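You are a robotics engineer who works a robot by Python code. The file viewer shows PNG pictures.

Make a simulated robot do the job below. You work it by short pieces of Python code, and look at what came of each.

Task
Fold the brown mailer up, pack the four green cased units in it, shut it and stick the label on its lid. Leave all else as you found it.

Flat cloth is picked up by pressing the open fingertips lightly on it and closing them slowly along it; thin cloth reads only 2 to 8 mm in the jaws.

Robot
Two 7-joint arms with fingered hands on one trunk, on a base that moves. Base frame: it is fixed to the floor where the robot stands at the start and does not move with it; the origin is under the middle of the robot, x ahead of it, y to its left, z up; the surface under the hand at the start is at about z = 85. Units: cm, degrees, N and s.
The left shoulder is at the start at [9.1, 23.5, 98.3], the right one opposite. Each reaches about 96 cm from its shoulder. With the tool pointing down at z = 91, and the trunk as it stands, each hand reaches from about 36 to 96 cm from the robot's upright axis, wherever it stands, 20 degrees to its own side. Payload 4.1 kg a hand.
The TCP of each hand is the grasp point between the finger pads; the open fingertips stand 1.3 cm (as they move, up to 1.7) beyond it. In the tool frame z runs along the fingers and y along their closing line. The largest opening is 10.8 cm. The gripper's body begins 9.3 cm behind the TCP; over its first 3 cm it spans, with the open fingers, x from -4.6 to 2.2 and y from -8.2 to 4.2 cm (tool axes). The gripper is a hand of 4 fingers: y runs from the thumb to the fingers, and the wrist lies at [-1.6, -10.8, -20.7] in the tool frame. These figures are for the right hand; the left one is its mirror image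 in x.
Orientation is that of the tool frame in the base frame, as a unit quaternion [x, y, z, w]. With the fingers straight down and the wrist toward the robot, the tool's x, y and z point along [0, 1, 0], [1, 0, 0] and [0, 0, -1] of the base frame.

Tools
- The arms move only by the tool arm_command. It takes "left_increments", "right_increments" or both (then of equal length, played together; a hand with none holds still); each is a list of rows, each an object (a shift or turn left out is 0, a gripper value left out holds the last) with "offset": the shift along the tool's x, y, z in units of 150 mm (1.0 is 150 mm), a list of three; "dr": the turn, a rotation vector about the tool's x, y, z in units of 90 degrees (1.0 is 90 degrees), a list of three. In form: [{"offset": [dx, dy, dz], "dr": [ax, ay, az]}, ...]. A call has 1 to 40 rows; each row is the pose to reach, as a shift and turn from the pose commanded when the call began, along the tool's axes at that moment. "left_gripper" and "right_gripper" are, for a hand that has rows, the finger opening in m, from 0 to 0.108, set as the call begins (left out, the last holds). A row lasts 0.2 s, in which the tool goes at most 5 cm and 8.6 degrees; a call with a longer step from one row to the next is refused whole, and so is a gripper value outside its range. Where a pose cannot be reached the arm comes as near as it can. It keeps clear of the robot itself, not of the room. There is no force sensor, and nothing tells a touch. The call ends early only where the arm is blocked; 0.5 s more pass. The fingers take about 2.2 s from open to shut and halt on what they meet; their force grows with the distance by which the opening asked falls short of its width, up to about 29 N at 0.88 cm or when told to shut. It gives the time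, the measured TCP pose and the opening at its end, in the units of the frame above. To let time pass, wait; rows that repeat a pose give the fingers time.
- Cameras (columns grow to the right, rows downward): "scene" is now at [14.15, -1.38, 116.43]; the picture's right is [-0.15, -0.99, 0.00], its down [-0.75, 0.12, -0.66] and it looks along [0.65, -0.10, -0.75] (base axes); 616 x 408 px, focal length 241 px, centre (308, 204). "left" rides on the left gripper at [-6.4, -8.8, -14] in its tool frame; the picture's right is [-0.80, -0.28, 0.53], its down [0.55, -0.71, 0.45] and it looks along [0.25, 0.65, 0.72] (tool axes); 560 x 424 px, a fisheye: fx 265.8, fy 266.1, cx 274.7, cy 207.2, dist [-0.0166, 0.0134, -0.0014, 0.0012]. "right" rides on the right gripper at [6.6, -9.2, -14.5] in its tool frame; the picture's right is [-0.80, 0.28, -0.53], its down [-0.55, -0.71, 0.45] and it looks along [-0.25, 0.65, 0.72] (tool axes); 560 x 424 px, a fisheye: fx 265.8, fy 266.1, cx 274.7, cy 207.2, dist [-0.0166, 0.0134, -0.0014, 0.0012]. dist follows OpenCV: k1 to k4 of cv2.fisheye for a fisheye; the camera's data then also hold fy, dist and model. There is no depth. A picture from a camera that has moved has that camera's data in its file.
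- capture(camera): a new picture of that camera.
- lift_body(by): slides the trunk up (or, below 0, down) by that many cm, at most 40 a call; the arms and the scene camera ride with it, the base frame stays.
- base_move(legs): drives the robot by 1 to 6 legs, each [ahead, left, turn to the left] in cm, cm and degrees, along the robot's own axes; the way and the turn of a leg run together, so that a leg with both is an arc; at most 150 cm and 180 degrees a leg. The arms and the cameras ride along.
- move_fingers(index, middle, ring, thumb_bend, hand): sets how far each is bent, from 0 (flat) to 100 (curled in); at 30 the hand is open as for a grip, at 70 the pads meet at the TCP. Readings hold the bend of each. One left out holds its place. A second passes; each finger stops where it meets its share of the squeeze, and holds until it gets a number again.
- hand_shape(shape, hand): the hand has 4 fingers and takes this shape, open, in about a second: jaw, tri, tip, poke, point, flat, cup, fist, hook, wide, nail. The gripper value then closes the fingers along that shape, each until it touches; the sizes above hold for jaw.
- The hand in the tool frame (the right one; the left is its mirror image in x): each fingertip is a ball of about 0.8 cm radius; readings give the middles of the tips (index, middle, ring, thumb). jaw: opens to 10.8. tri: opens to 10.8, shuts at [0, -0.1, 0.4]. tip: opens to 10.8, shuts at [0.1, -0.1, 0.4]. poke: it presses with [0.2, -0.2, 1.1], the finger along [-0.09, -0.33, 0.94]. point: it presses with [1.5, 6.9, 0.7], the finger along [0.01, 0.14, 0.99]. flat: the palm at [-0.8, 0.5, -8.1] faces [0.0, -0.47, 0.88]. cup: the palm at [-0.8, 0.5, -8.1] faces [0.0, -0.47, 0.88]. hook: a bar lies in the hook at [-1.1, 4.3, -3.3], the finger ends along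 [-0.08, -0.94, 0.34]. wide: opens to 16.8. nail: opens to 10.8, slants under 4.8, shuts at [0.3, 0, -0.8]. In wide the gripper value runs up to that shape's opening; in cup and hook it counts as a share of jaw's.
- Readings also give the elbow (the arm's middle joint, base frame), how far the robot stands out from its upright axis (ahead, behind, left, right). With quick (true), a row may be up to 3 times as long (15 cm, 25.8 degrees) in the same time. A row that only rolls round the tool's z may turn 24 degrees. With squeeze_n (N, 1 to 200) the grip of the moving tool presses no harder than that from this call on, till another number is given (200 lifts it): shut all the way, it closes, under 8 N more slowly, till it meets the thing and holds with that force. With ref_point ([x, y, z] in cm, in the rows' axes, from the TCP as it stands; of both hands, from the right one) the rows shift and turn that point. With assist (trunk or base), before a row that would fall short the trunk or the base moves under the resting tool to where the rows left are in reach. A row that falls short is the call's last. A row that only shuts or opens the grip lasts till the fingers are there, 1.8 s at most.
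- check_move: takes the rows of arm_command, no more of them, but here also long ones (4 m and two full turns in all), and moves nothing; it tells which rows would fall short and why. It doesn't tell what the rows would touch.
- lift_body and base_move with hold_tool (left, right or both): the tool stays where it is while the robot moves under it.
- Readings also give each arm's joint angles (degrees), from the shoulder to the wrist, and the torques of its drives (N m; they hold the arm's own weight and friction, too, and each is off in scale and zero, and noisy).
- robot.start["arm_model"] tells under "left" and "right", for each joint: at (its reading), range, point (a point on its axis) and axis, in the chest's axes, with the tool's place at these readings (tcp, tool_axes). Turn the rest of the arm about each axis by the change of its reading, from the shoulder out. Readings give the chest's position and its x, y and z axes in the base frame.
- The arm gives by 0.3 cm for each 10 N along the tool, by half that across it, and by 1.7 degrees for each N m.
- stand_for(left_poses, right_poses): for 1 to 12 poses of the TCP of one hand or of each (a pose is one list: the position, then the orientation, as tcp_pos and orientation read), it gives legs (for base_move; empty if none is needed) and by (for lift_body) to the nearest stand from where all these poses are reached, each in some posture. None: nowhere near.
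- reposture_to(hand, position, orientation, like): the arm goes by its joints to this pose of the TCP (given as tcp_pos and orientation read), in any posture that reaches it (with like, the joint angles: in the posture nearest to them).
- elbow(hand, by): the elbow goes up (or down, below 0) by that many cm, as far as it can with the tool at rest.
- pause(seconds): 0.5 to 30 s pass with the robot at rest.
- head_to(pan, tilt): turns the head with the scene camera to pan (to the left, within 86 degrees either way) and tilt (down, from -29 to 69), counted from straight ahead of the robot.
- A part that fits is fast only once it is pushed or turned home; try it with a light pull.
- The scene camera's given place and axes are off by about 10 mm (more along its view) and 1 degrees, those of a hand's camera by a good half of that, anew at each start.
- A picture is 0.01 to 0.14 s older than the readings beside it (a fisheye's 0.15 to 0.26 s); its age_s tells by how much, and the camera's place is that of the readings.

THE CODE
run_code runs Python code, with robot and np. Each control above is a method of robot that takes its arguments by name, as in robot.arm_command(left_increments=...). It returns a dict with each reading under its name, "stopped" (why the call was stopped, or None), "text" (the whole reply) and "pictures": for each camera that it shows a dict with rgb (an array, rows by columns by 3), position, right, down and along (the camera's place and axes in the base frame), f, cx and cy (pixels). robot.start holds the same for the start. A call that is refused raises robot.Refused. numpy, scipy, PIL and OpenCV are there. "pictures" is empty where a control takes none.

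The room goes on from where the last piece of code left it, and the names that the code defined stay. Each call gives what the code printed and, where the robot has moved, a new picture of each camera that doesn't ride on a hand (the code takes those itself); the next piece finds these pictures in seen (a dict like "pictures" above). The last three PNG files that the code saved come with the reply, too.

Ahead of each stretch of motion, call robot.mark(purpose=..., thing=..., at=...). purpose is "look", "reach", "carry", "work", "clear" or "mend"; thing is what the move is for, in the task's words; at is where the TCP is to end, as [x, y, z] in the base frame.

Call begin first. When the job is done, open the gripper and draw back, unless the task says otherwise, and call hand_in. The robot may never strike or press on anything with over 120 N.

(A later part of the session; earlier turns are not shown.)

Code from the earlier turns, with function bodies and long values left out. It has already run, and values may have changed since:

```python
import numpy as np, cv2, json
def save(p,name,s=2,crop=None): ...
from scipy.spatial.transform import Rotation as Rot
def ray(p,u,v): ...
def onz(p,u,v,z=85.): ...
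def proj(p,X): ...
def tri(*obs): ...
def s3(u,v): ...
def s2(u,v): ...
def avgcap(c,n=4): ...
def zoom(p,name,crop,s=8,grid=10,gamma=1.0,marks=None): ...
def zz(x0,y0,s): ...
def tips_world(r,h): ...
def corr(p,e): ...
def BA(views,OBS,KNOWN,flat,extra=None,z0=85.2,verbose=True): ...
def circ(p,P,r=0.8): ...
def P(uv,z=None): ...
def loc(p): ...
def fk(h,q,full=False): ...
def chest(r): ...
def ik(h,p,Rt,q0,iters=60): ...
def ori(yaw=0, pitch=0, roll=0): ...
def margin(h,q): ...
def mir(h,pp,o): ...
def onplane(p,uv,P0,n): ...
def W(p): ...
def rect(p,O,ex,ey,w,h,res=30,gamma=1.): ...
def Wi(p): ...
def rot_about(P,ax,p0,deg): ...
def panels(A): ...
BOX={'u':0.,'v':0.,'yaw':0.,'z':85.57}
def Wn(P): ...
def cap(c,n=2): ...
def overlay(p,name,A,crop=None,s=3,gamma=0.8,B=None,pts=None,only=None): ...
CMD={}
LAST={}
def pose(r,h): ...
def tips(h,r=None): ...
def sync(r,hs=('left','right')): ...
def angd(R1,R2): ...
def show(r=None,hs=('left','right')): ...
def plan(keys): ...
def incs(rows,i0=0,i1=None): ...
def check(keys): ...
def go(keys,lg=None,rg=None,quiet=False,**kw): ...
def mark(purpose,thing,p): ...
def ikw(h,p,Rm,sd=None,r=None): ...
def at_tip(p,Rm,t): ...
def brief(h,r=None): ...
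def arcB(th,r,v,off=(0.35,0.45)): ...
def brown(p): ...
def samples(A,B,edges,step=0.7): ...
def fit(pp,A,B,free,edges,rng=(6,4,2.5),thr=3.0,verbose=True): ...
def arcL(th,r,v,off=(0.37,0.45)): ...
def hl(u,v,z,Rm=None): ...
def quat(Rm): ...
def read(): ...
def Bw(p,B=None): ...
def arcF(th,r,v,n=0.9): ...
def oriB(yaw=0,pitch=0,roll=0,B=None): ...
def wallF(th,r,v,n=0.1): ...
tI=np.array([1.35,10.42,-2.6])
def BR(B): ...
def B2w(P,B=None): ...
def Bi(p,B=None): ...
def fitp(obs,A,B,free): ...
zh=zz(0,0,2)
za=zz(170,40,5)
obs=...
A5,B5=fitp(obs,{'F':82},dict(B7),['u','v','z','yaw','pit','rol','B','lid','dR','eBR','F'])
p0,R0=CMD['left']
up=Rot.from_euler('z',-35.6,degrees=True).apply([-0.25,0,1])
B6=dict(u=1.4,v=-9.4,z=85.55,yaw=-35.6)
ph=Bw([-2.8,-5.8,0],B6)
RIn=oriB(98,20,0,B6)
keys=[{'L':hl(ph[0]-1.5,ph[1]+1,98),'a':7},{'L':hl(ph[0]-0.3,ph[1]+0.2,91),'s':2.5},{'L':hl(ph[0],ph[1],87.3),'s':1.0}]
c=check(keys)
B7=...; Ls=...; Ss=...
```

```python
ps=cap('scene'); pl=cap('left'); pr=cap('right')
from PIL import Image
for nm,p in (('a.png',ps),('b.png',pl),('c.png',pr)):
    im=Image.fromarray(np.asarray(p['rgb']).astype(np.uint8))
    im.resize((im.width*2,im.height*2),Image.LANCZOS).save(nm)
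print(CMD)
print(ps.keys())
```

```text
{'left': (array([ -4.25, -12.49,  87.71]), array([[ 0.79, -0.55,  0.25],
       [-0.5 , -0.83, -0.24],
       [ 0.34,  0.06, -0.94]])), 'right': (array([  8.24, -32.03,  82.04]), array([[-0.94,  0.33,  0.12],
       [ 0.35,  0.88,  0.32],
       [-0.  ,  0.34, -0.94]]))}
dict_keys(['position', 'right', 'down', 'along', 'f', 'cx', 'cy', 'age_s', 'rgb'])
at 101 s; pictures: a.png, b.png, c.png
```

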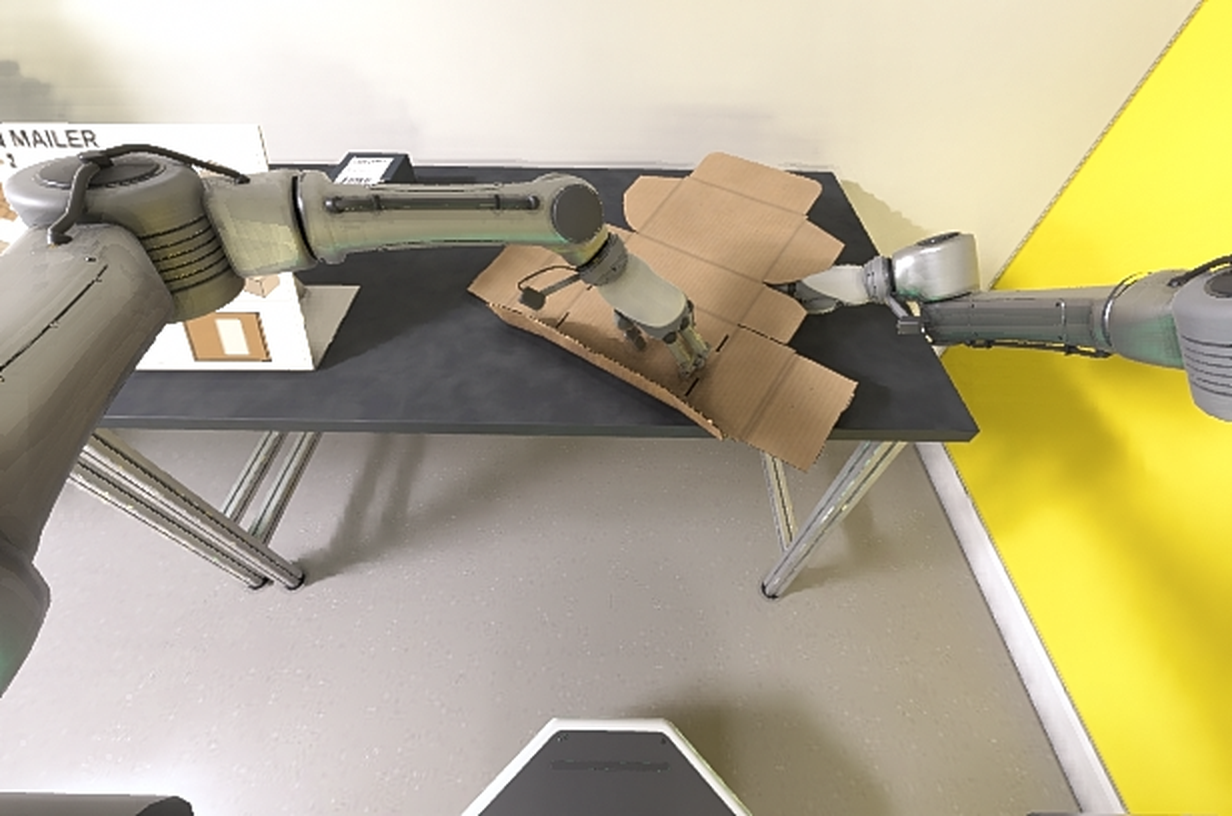

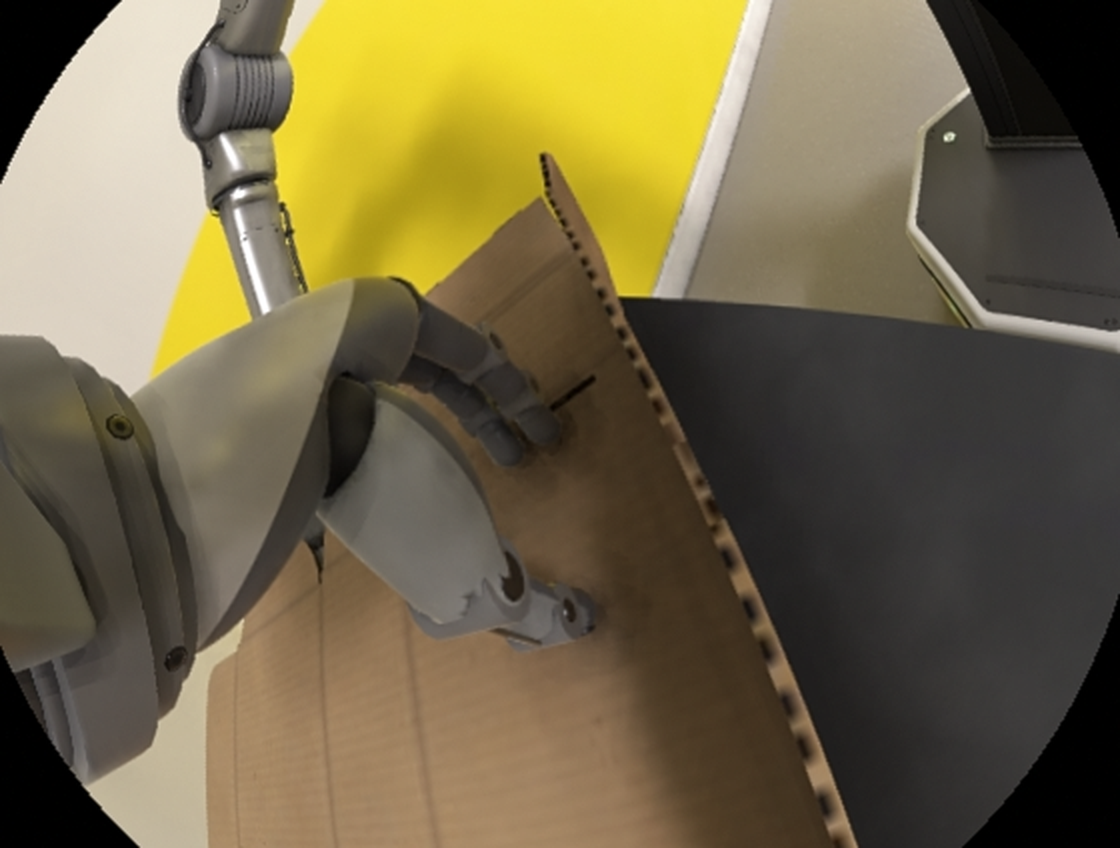

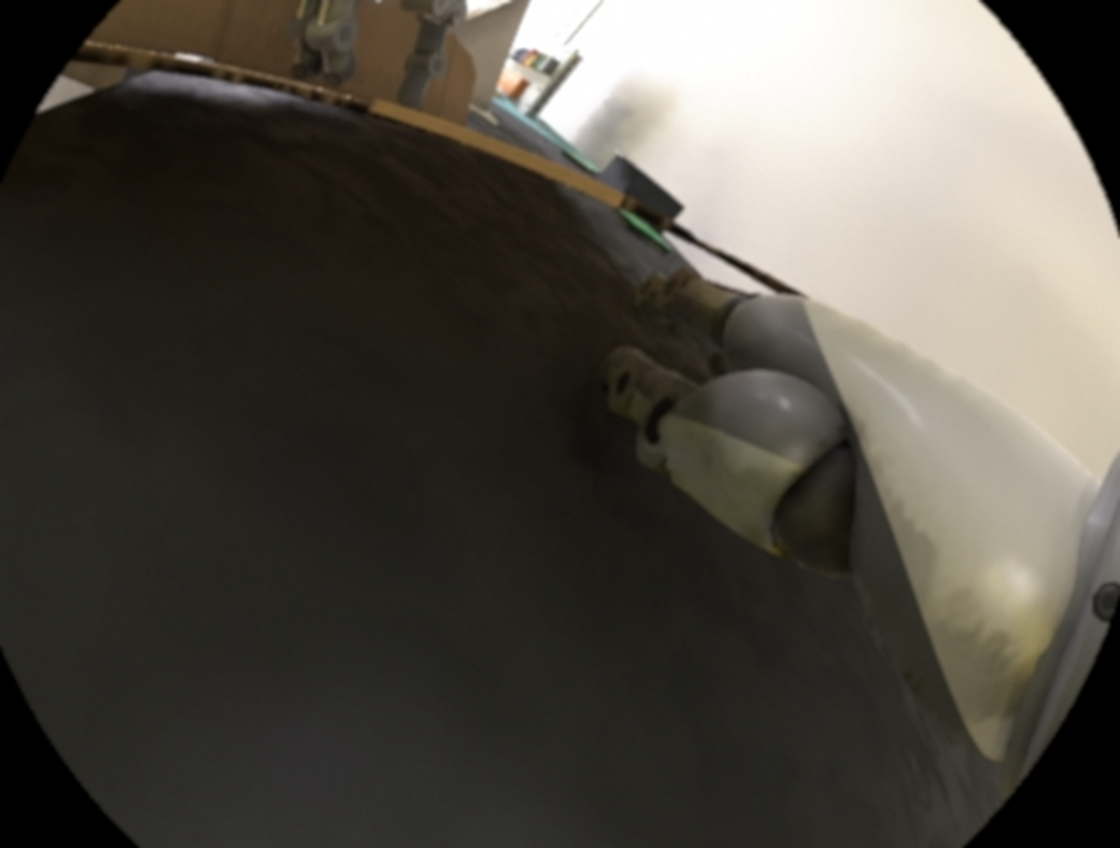

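```python
BOX.update(B6)
pR=at_tip(Bw([13.3,-9.5,2.5],B6),RIn,tI)
k=[{'L':hl(ph[0],ph[1],84.5),'R':pR,'s':0.7,'a':3}]
c=check(k)
if 'every row' in c['text']:
    mark('work','back wall of the mailer',pR[0])
    r=go(k)
    ps=cap('scene');pl=cap('left');pr=cap('right')
    A={'F':80,'B':35,'eFL':-10,'eFR':-10}
    overlay(ps,'a.png',A,(200,40,500,260),4,B=B6)
    overlay(pl,'b.png',A,None,2,B=B6)
    overlay(pr,'c.png',A,None,2,B=B6)
```

```text
7 rows: every row is in reach
left fingertips at the last pose, as now bent (base frame): [[30.4, -18.0, 84.9], [31.8, -19.2, 85.5], [34.7, -15.0, 91.8], [36.5, -13.0, 84.9]]
right fingertips at the last pose, as now bent (base frame): [[42.7, -29.6, 88.1], [45.3, -29.9, 88.1], [46.7, -32.2, 88.1], [39.8, -33.4, 86.7]]
t 102.4 stopped None
left tri p [ -4.34 -12.53  86.69] err [-0.09 -0.04  1.78] ang 0.9 gap 6.24 bend [47.0, 47.0, 95.0, 47.0]
   tips [[-7.16, -15.31, 86.17], [-5.59, -16.39, 86.96], [-3.28, -11.84, 93.26], [-1.81, -9.51, 86.34]] 
   q [76.2, 36.1, -77.6, 93.9, 109.8, -44.2, -70.7] tq [9.76, 5.54, -1.69, -0.59, -0.27, -2.05, 0.2] elbow [-21.  29. 114.]
right flat p [  3.51 -33.38  82.25] err [-0.25  0.01  0.21] ang 0.5 gap 0.0 bend [0.0, 0.0, 0.0, 70.0]
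   tips [[6.65, -24.97, 88.06], [9.15, -25.02, 88.19], [10.82, -27.15, 88.22], [4.18, -29.26, 86.87]] 
   q [66.4, 63.9, -103.2, 76.6, 10.7, 31.5, 63.7] tq [22.36, 9.18, 10.06, -0.99, 0.45, 1.4, -0.19] elbow [-32. -58. 115.]
at 103 s; pictures: scene, a.png, b.png, c.png
```

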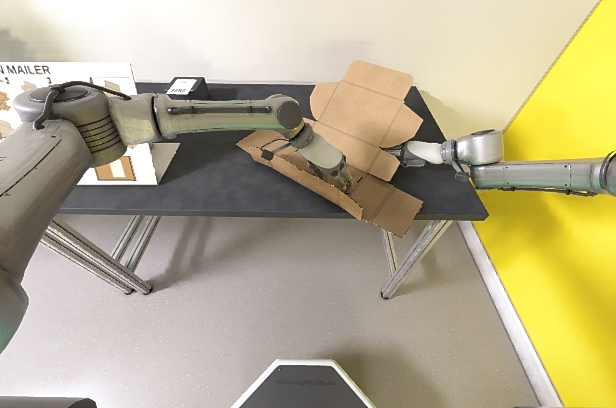

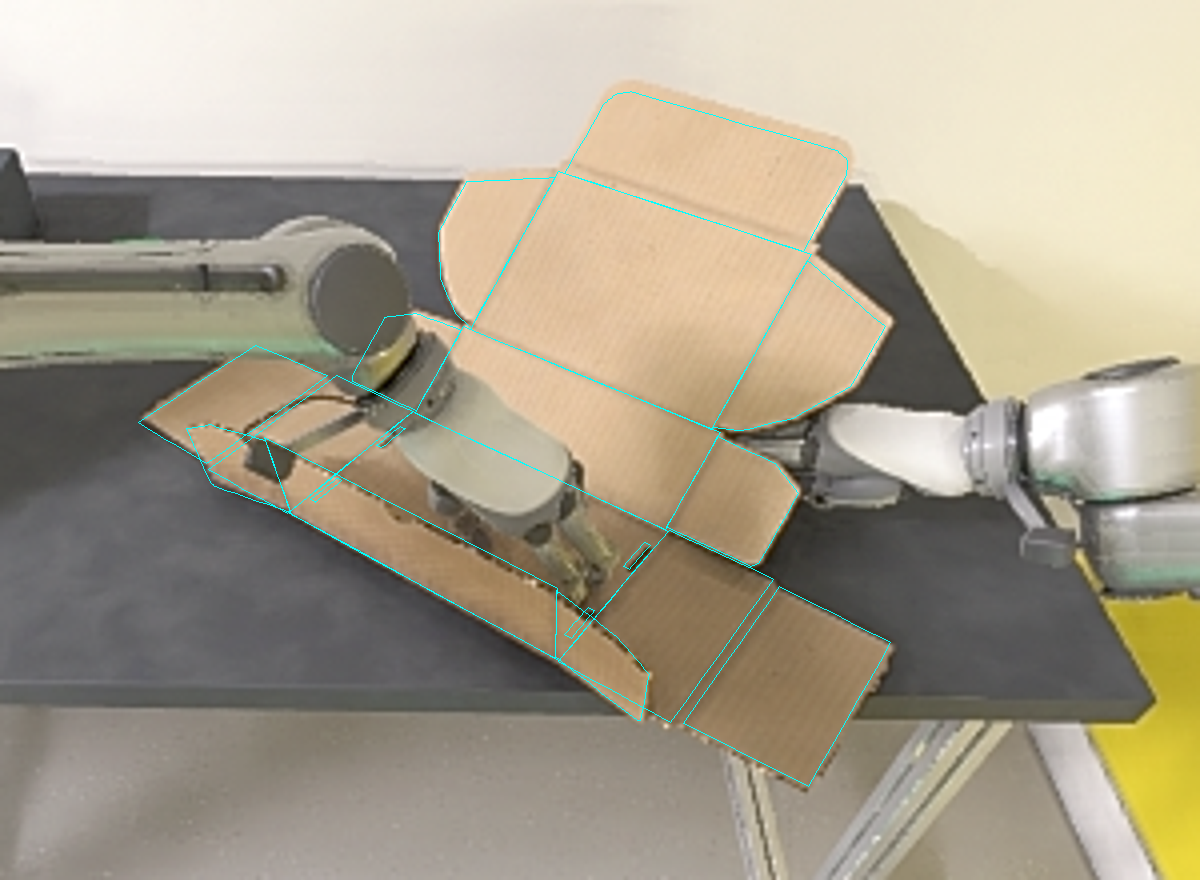

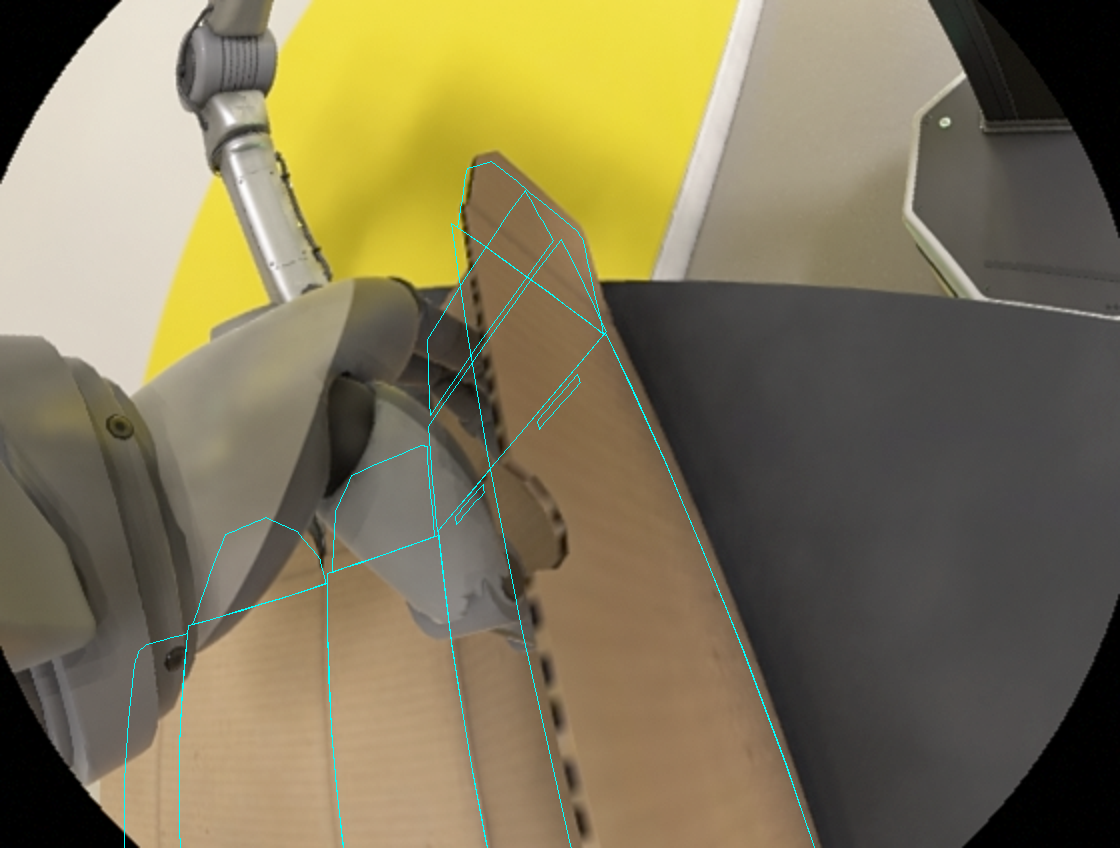

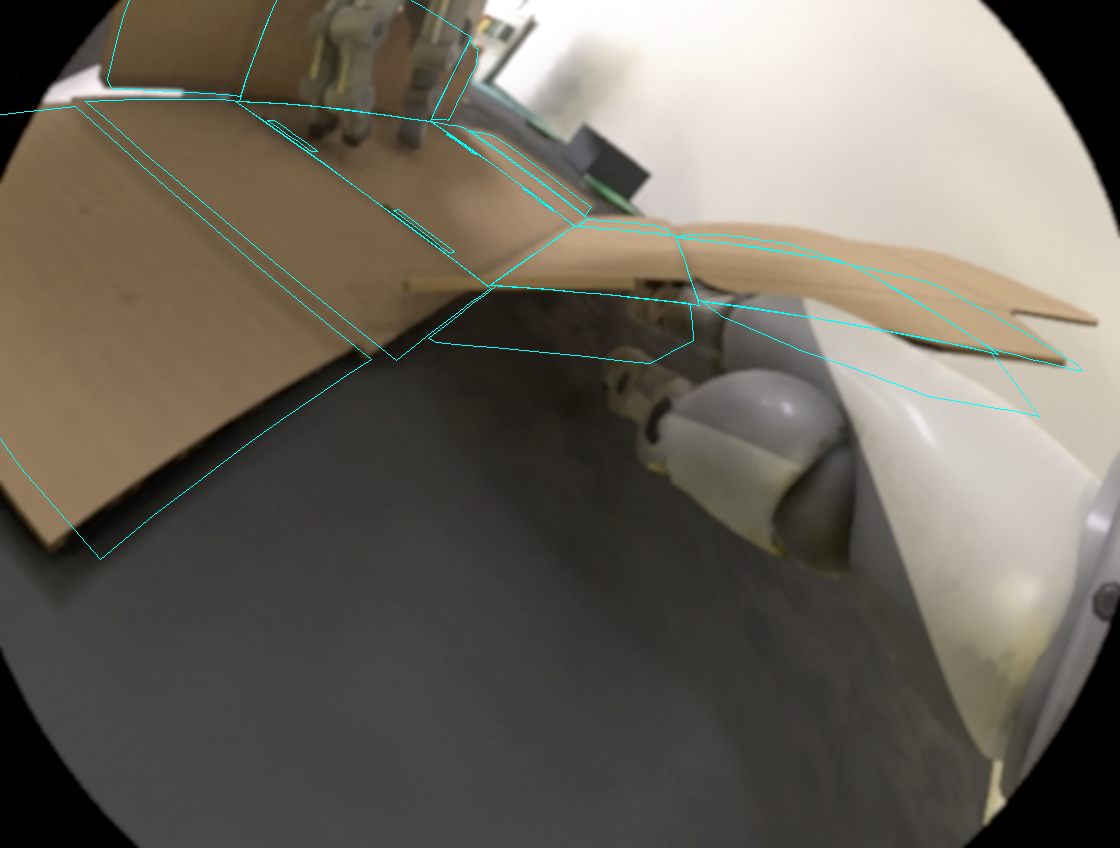

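```python
A={'F':80,'B':37,'eFL':-10,'eFR':-10,'eBR':15,'dR':8}
A1,B8=fit([ps],A,dict(B6,pit=0,rol=0),['u','v','yaw','B','lid'],{'dR':[3,4],'dL':[3,4],'tuck':[0,3,6],'IL':[0,1],'IR':[0,1,2],'F':[3]},rng=(4,2.5))
overlay(ps,'a.png',A1,(200,40,500,260),4,B=B8)
overlay(pr,'c.png',A1,None,2,B=B8)
print(Bi(tips('right'),B8),Bi(tips('left'),B8))
```

```text
{'u': 1.16, 'v': -9.59, 'yaw': -36.49, 'B': 44.25, 'lid': -7.82} n [187] med 0.24
[[ 13.56  -9.09   2.51]
 [ 15.6   -7.66   2.64]
 [ 18.21  -8.37   2.67]
 [ 14.13 -14.01   1.32]] [[-3.28 -9.55  0.62]
 [-1.38 -9.48  1.41]
 [-2.23 -4.44  7.71]
 [-2.43 -1.69  0.79]]
at 103 s; pictures: a.png, c.png
```

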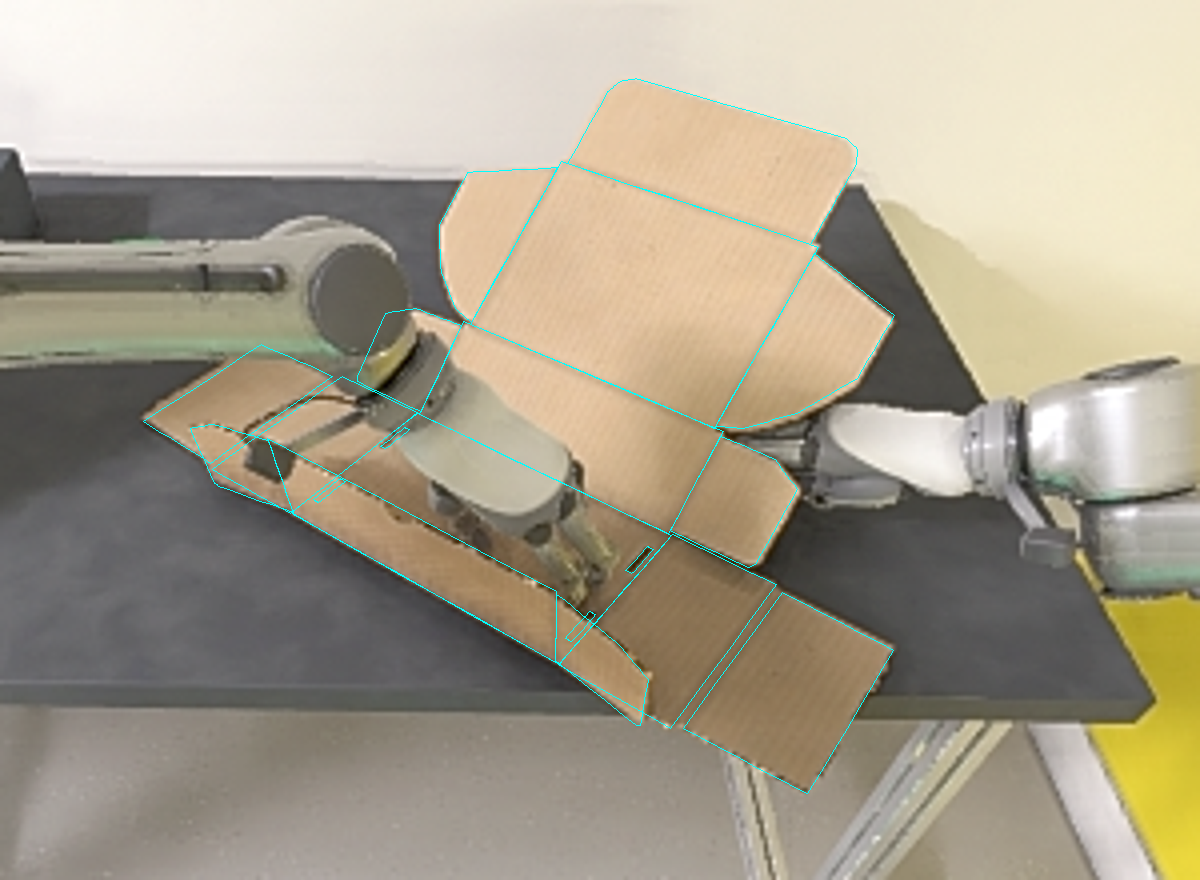

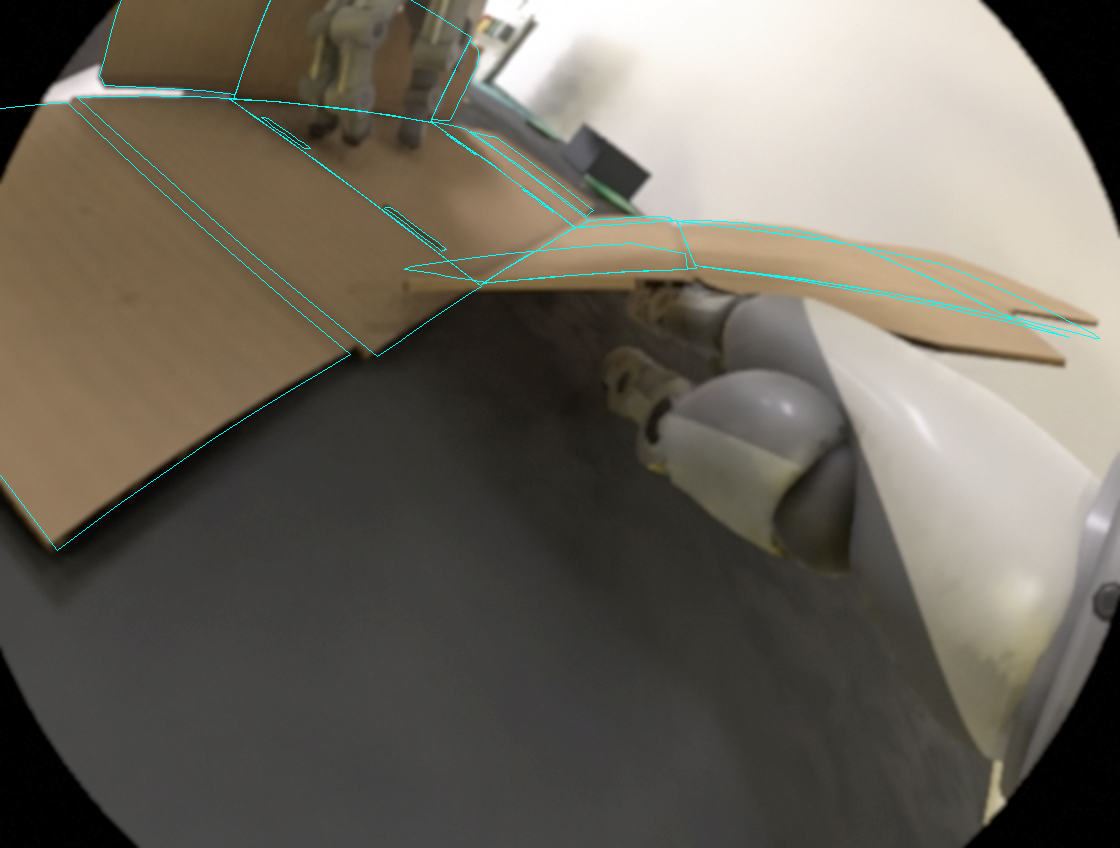

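```python
BOX.update(B8)
def swingB(th,r=6.3,v=-9.0):
    pit=np.interp(th,[65,115],[20,-20]);yw=np.interp(th,[25,70],[98.9,103])
    return at_tip(Bw([7.75+r*np.cos(np.radians(th)),v,r*np.sin(np.radians(th))],B8),oriB(yw,pit,0,B8),tI)
ths=list(np.arange(32,113,8))
k=[{'R':swingB(t)} for t in ths]
c=check(k+[{'R':swingB(t)} for t in (120,128,136)])
if 'every row' in c['text']:
    mark('work','back wall of the mailer',swingB(136)[0])
    r=go(k);brief('left')
    ps=cap('scene');pl=cap('left');pr=cap('right')
    A={'F':80,'B':121,'eFL':-10,'eFR':-10}
    overlay(ps,'a.png',A,(200,0,500,260),4,B=B8)
    overlay(pl,'b.png',A,None,2,B=B8)
    overlay(pr,'c.png',A,None,2,B=B8)
```

```text
14 rows: every row is in reach
right fingertips at the last pose, as now bent (base frame): [[35.3, -22.5, 89.9], [37.9, -22.7, 89.2], [39.5, -24.7, 90.0], [32.9, -26.1, 92.1]]
t 105.2 stopped None
right flat p [ -3.21 -30.26  92.17] err [-0.31  0.14  0.11] ang 0.8 gap 0.0 bend [0.0, 0.0, 0.0, 70.0]
   tips [[-0.01, -19.53, 92.01], [2.45, -20.1, 90.94], [4.4, -21.72, 91.58], [-2.04, -24.29, 93.51]] 
   q [110.7, 56.2, -141.8, 88.2, -23.3, 33.6, 115.7] tq [21.93, 2.27, 6.75, -4.68, 0.81, 0.22, -0.26] elbow [-28. -48. 135.]
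left err [-0.17 -0.02  1.8 ] ang 0.69 idx [ -7.17 -15.37  86.25] th [-1.9  -9.46 86.44] ft [-0.9, 3.87, 0.41] [0.38, -3.94, 0.17] tq [10.77, 5.39, -2.53, -0.4, -0.59, -2.45, 0.18]
at 105 s; pictures: scene, a.png, b.png, c.png
```

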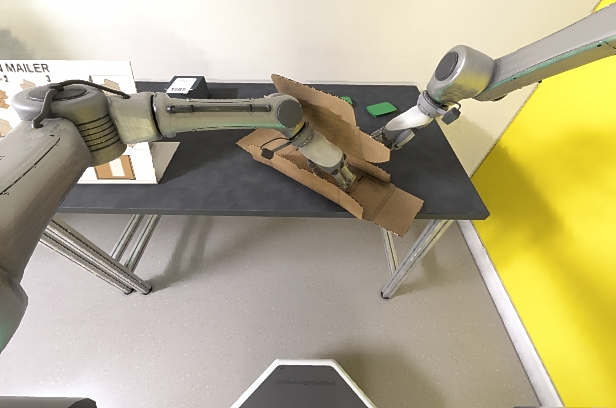

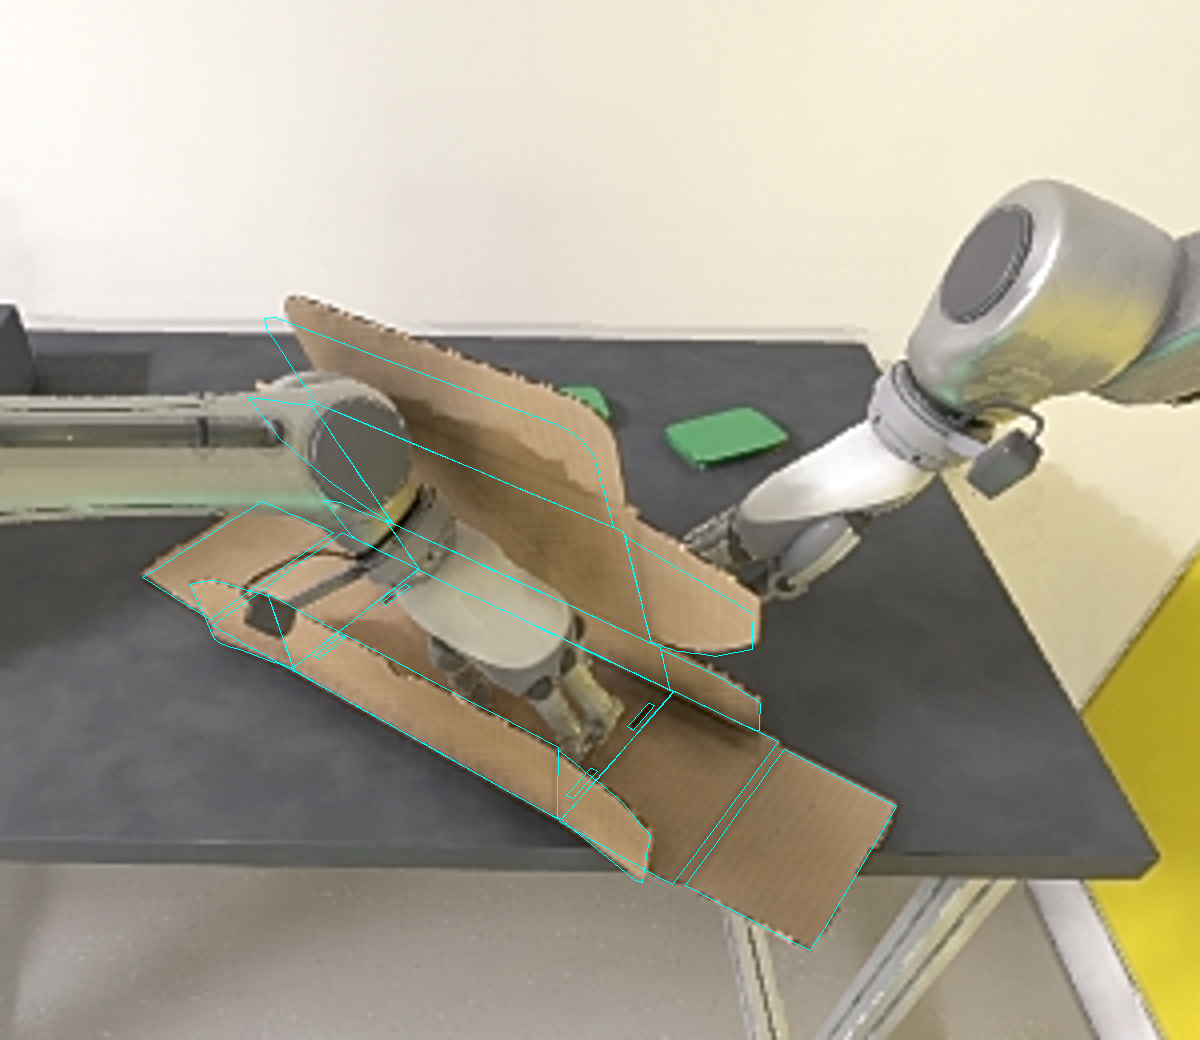

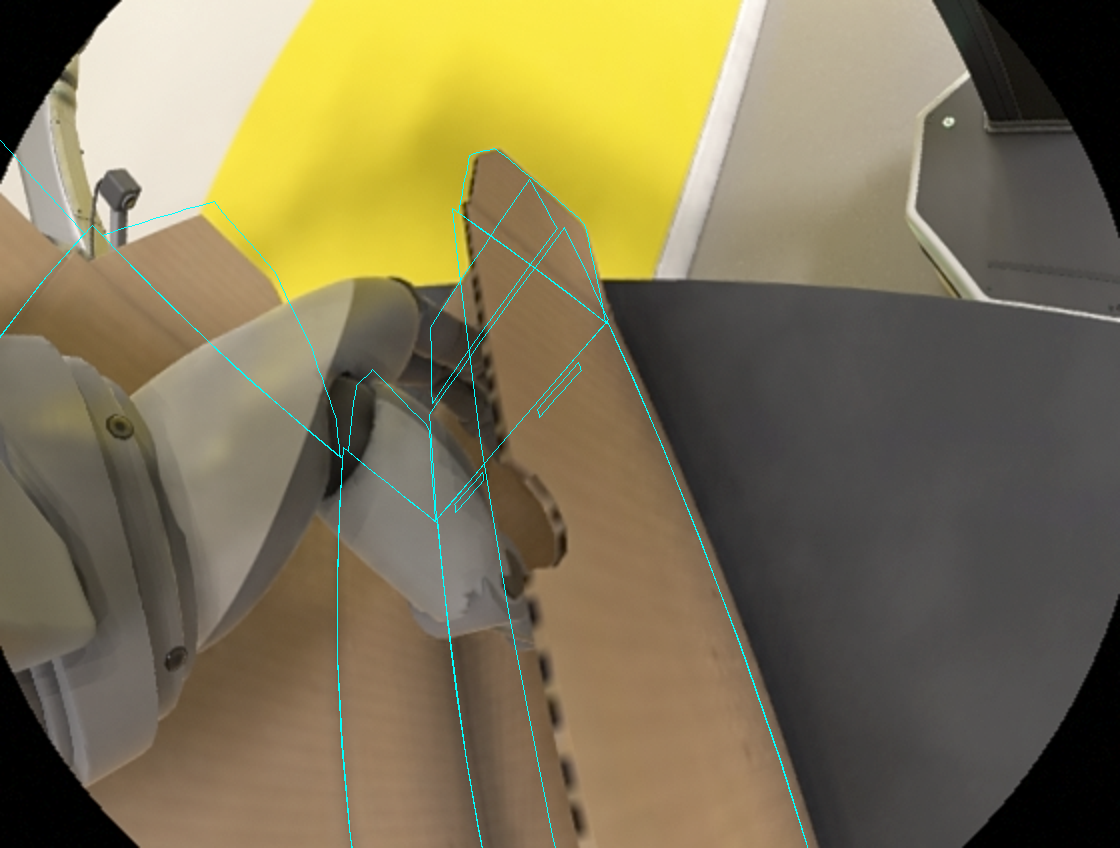

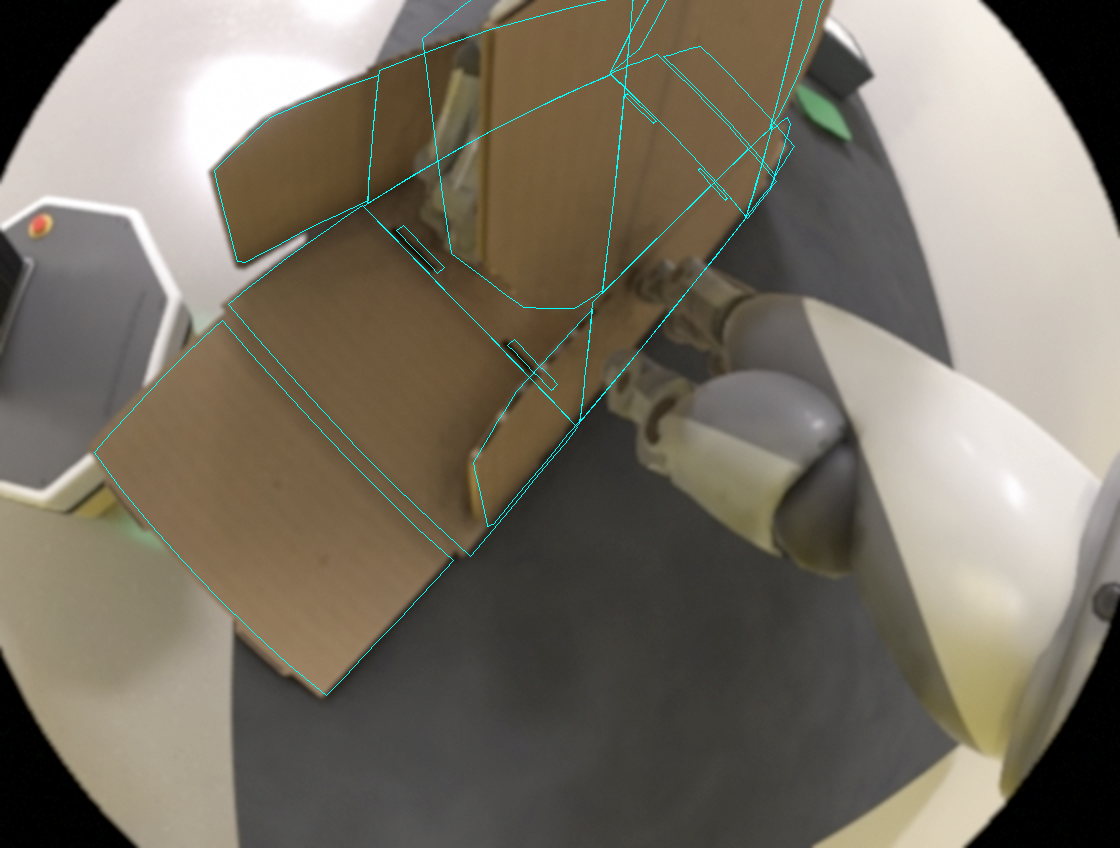

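```python
k=[{'R':swingB(t)} for t in (119,126,132,137)]
r=go(k);brief('left')
ps=cap('scene');pl=cap('left');pr=cap('right')
print(Bi(tips('right'),B8))
A={'F':80,'B':145,'lid':-40,'eFL':-10,'eFR':-10}
overlay(ps,'a.png',A,(200,0,500,260),4,B=B8)
overlay(pr,'c.png',A,None,2,B=B8)
```

```text
t 106.5 stopped None
right flat p [ -4.85 -29.18  91.54] err [-0.16 -0.15  0.57] ang 2.0 gap 10.38 bend [0.0, 0.0, 0.0, 70.0]
   tips [[-1.22, -19.1, 90.89], [0.92, -19.12, 90.01], [2.85, -20.74, 90.67], [-3.59, -23.19, 92.72]] 
   q [109.3, 56.6, -138.2, 90.3, -32.7, 33.0, 125.4] tq [18.37, -0.16, 6.66, -0.4, 0.35, 1.22, -0.55] elbow [-27. -48. 135.]
left err [-0.22 -0.05  1.82] ang 0.74 idx [ -7.21 -15.35  86.26] th [-1.93 -9.6  86.32] ft [-0.93, 3.83, 0.41] [0.4, -3.87, 0.33] tq [11.37, 5.03, -1.66, -0.59, -0.29, -2.52, 0.15]
[[  3.74  -9.06   5.34]
 [  5.47  -7.8    4.46]
 [  8.    -7.96   5.12]
 [  4.27 -13.76   7.17]]
at 107 s; pictures: scene, a.png, c.png
```

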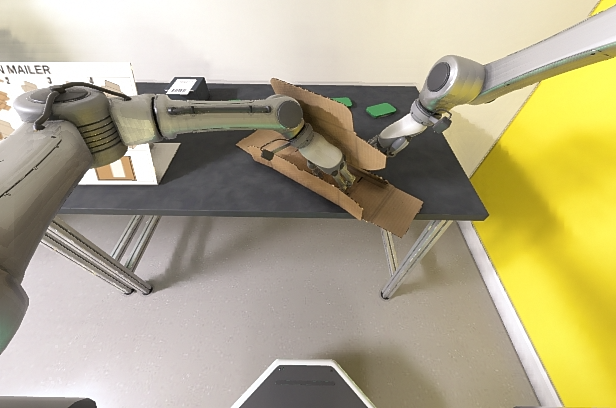

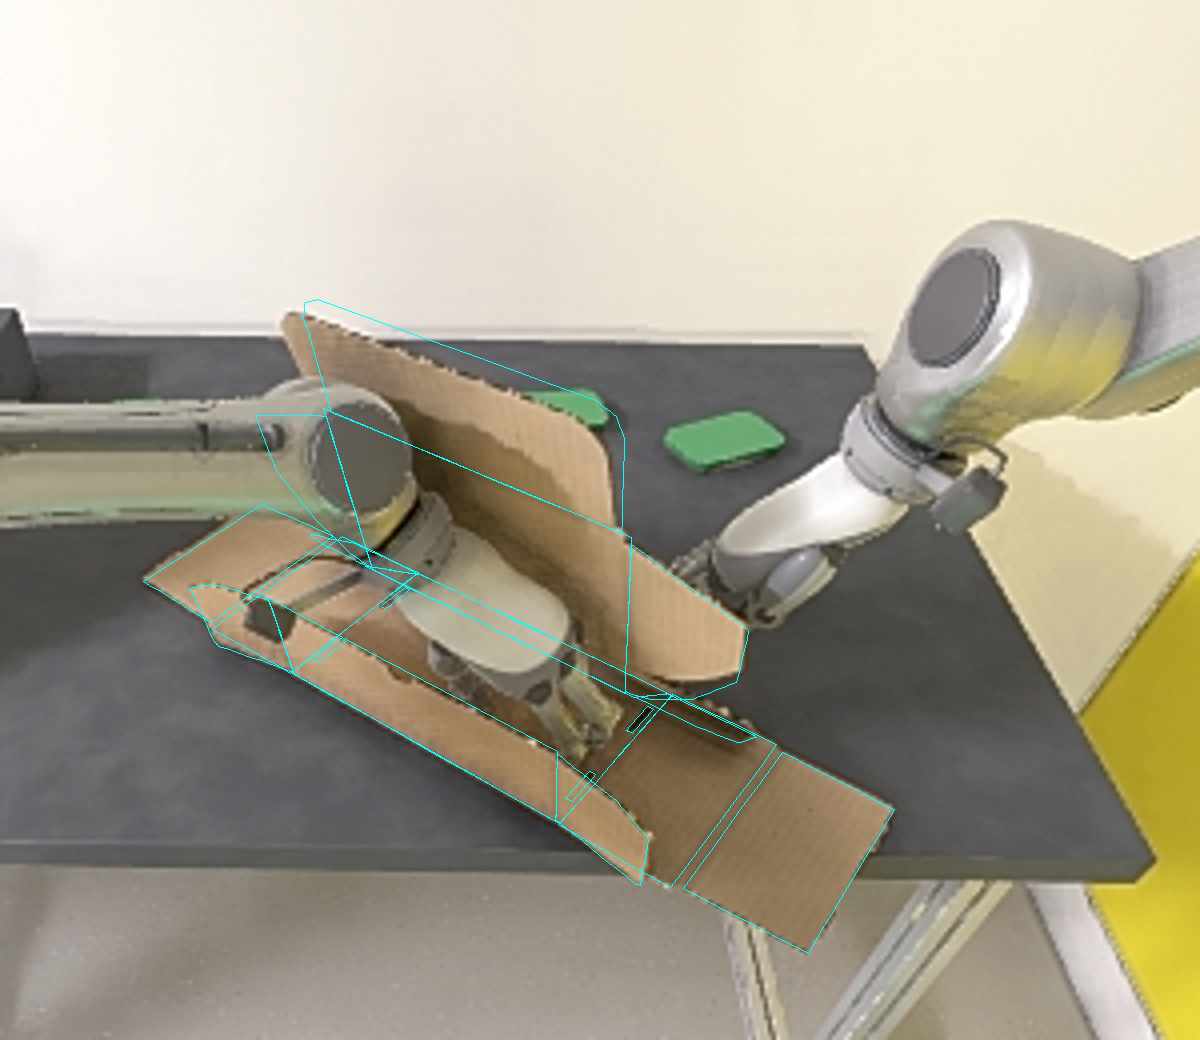

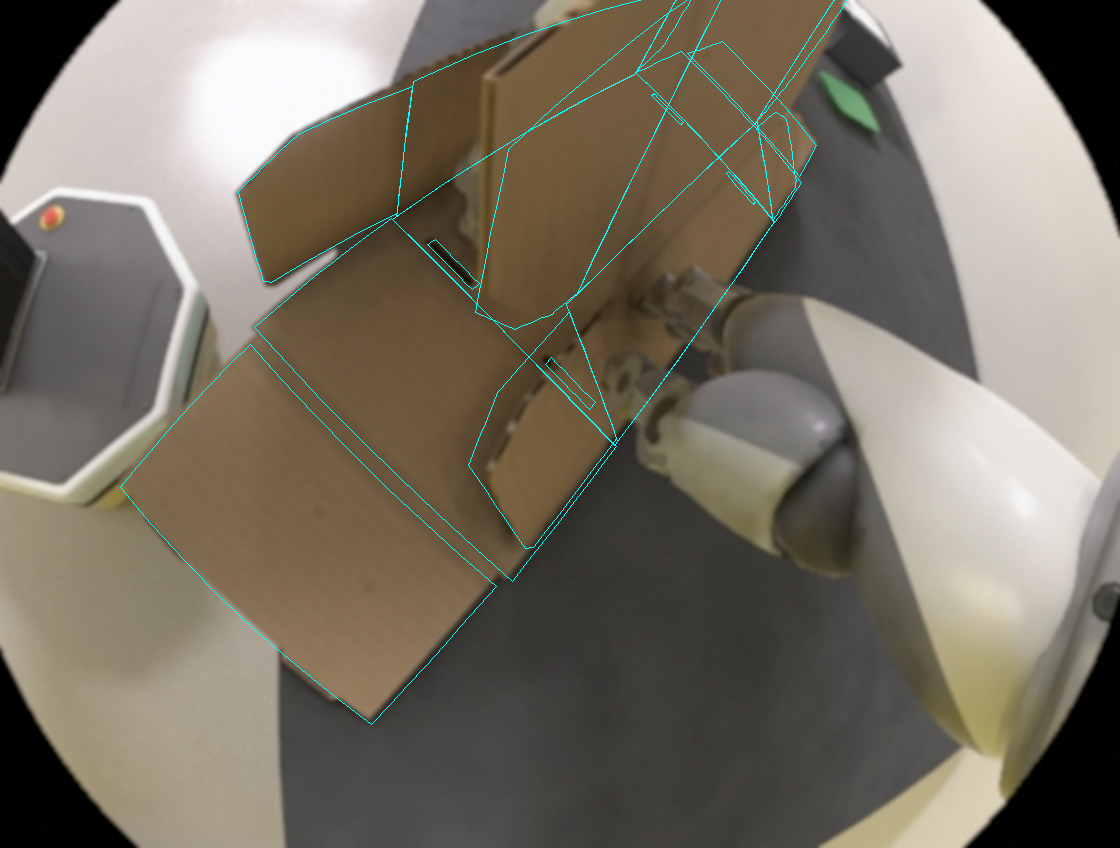

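```python
brief('right')
k=[{'R':swingB(t)} for t in (142,147,151)]
r=go(k);brief('left');brief('right')
ps=cap('scene');pr=cap('right')
print(Bi(tips('right'),B8))
A={'F':80,'B':145,'lid':-40,'eFL':-10,'eFR':-10}
overlay(ps,'a.png',A,(200,0,500,260),4,B=B8)
overlay(pr,'c.png',A,None,2,B=B8)
```

```text
right err [-0.16 -0.15  0.57] ang 1.98 idx [ -1.22 -19.1   90.89] th [ -3.59 -23.19  92.72] ft [0.92, 10.33, -2.76] [1.36, 5.28, -3.01] tq [18.37, -0.16, 6.66, -0.4, 0.35, 1.22, -0.55]
t 107.6 stopped None
right flat p [ -5.38 -28.69  90.65] err [ 0.03 -0.19  0.93] ang 3.7 gap 10.38 bend [1.0, 0.0, 0.0, 70.0]
   tips [[-1.71, -18.67, 90.15], [0.57, -18.7, 89.42], [2.47, -20.37, 90.06], [-4.04, -22.75, 91.98]] 
   q [106.2, 58.3, -133.6, 90.9, -38.1, 32.4, 130.0] tq [14.8, -4.69, 6.63, 3.69, 0.34, 1.62, -0.74] elbow [-28. -50. 133.]
left err [-0.12 -0.01  1.82] ang 0.76 idx [ -7.11 -15.33  86.23] th [-1.84 -9.55 86.35] ft [-0.93, 3.83, 0.41] [0.4, -3.87, 0.33] tq [11.16, 3.87, -1.43, -0.59, -0.22, -2.14, 0.11]
right err [ 0.03 -0.19  0.93] ang 3.73 idx [ -1.71 -18.67  90.15] th [ -4.04 -22.75  91.98] ft [1.04, 10.3, -2.63] [1.36, 5.28, -3.01] tq [14.8, -4.69, 6.63, 3.69, 0.34, 1.62, -0.74]
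[[  3.09  -9.     4.6 ]
 [  4.95  -7.67   3.87]
 [  7.47  -7.88   4.51]
 [  3.65 -13.67   6.43]]
at 108 s; pictures: scene, a.png, c.png
```

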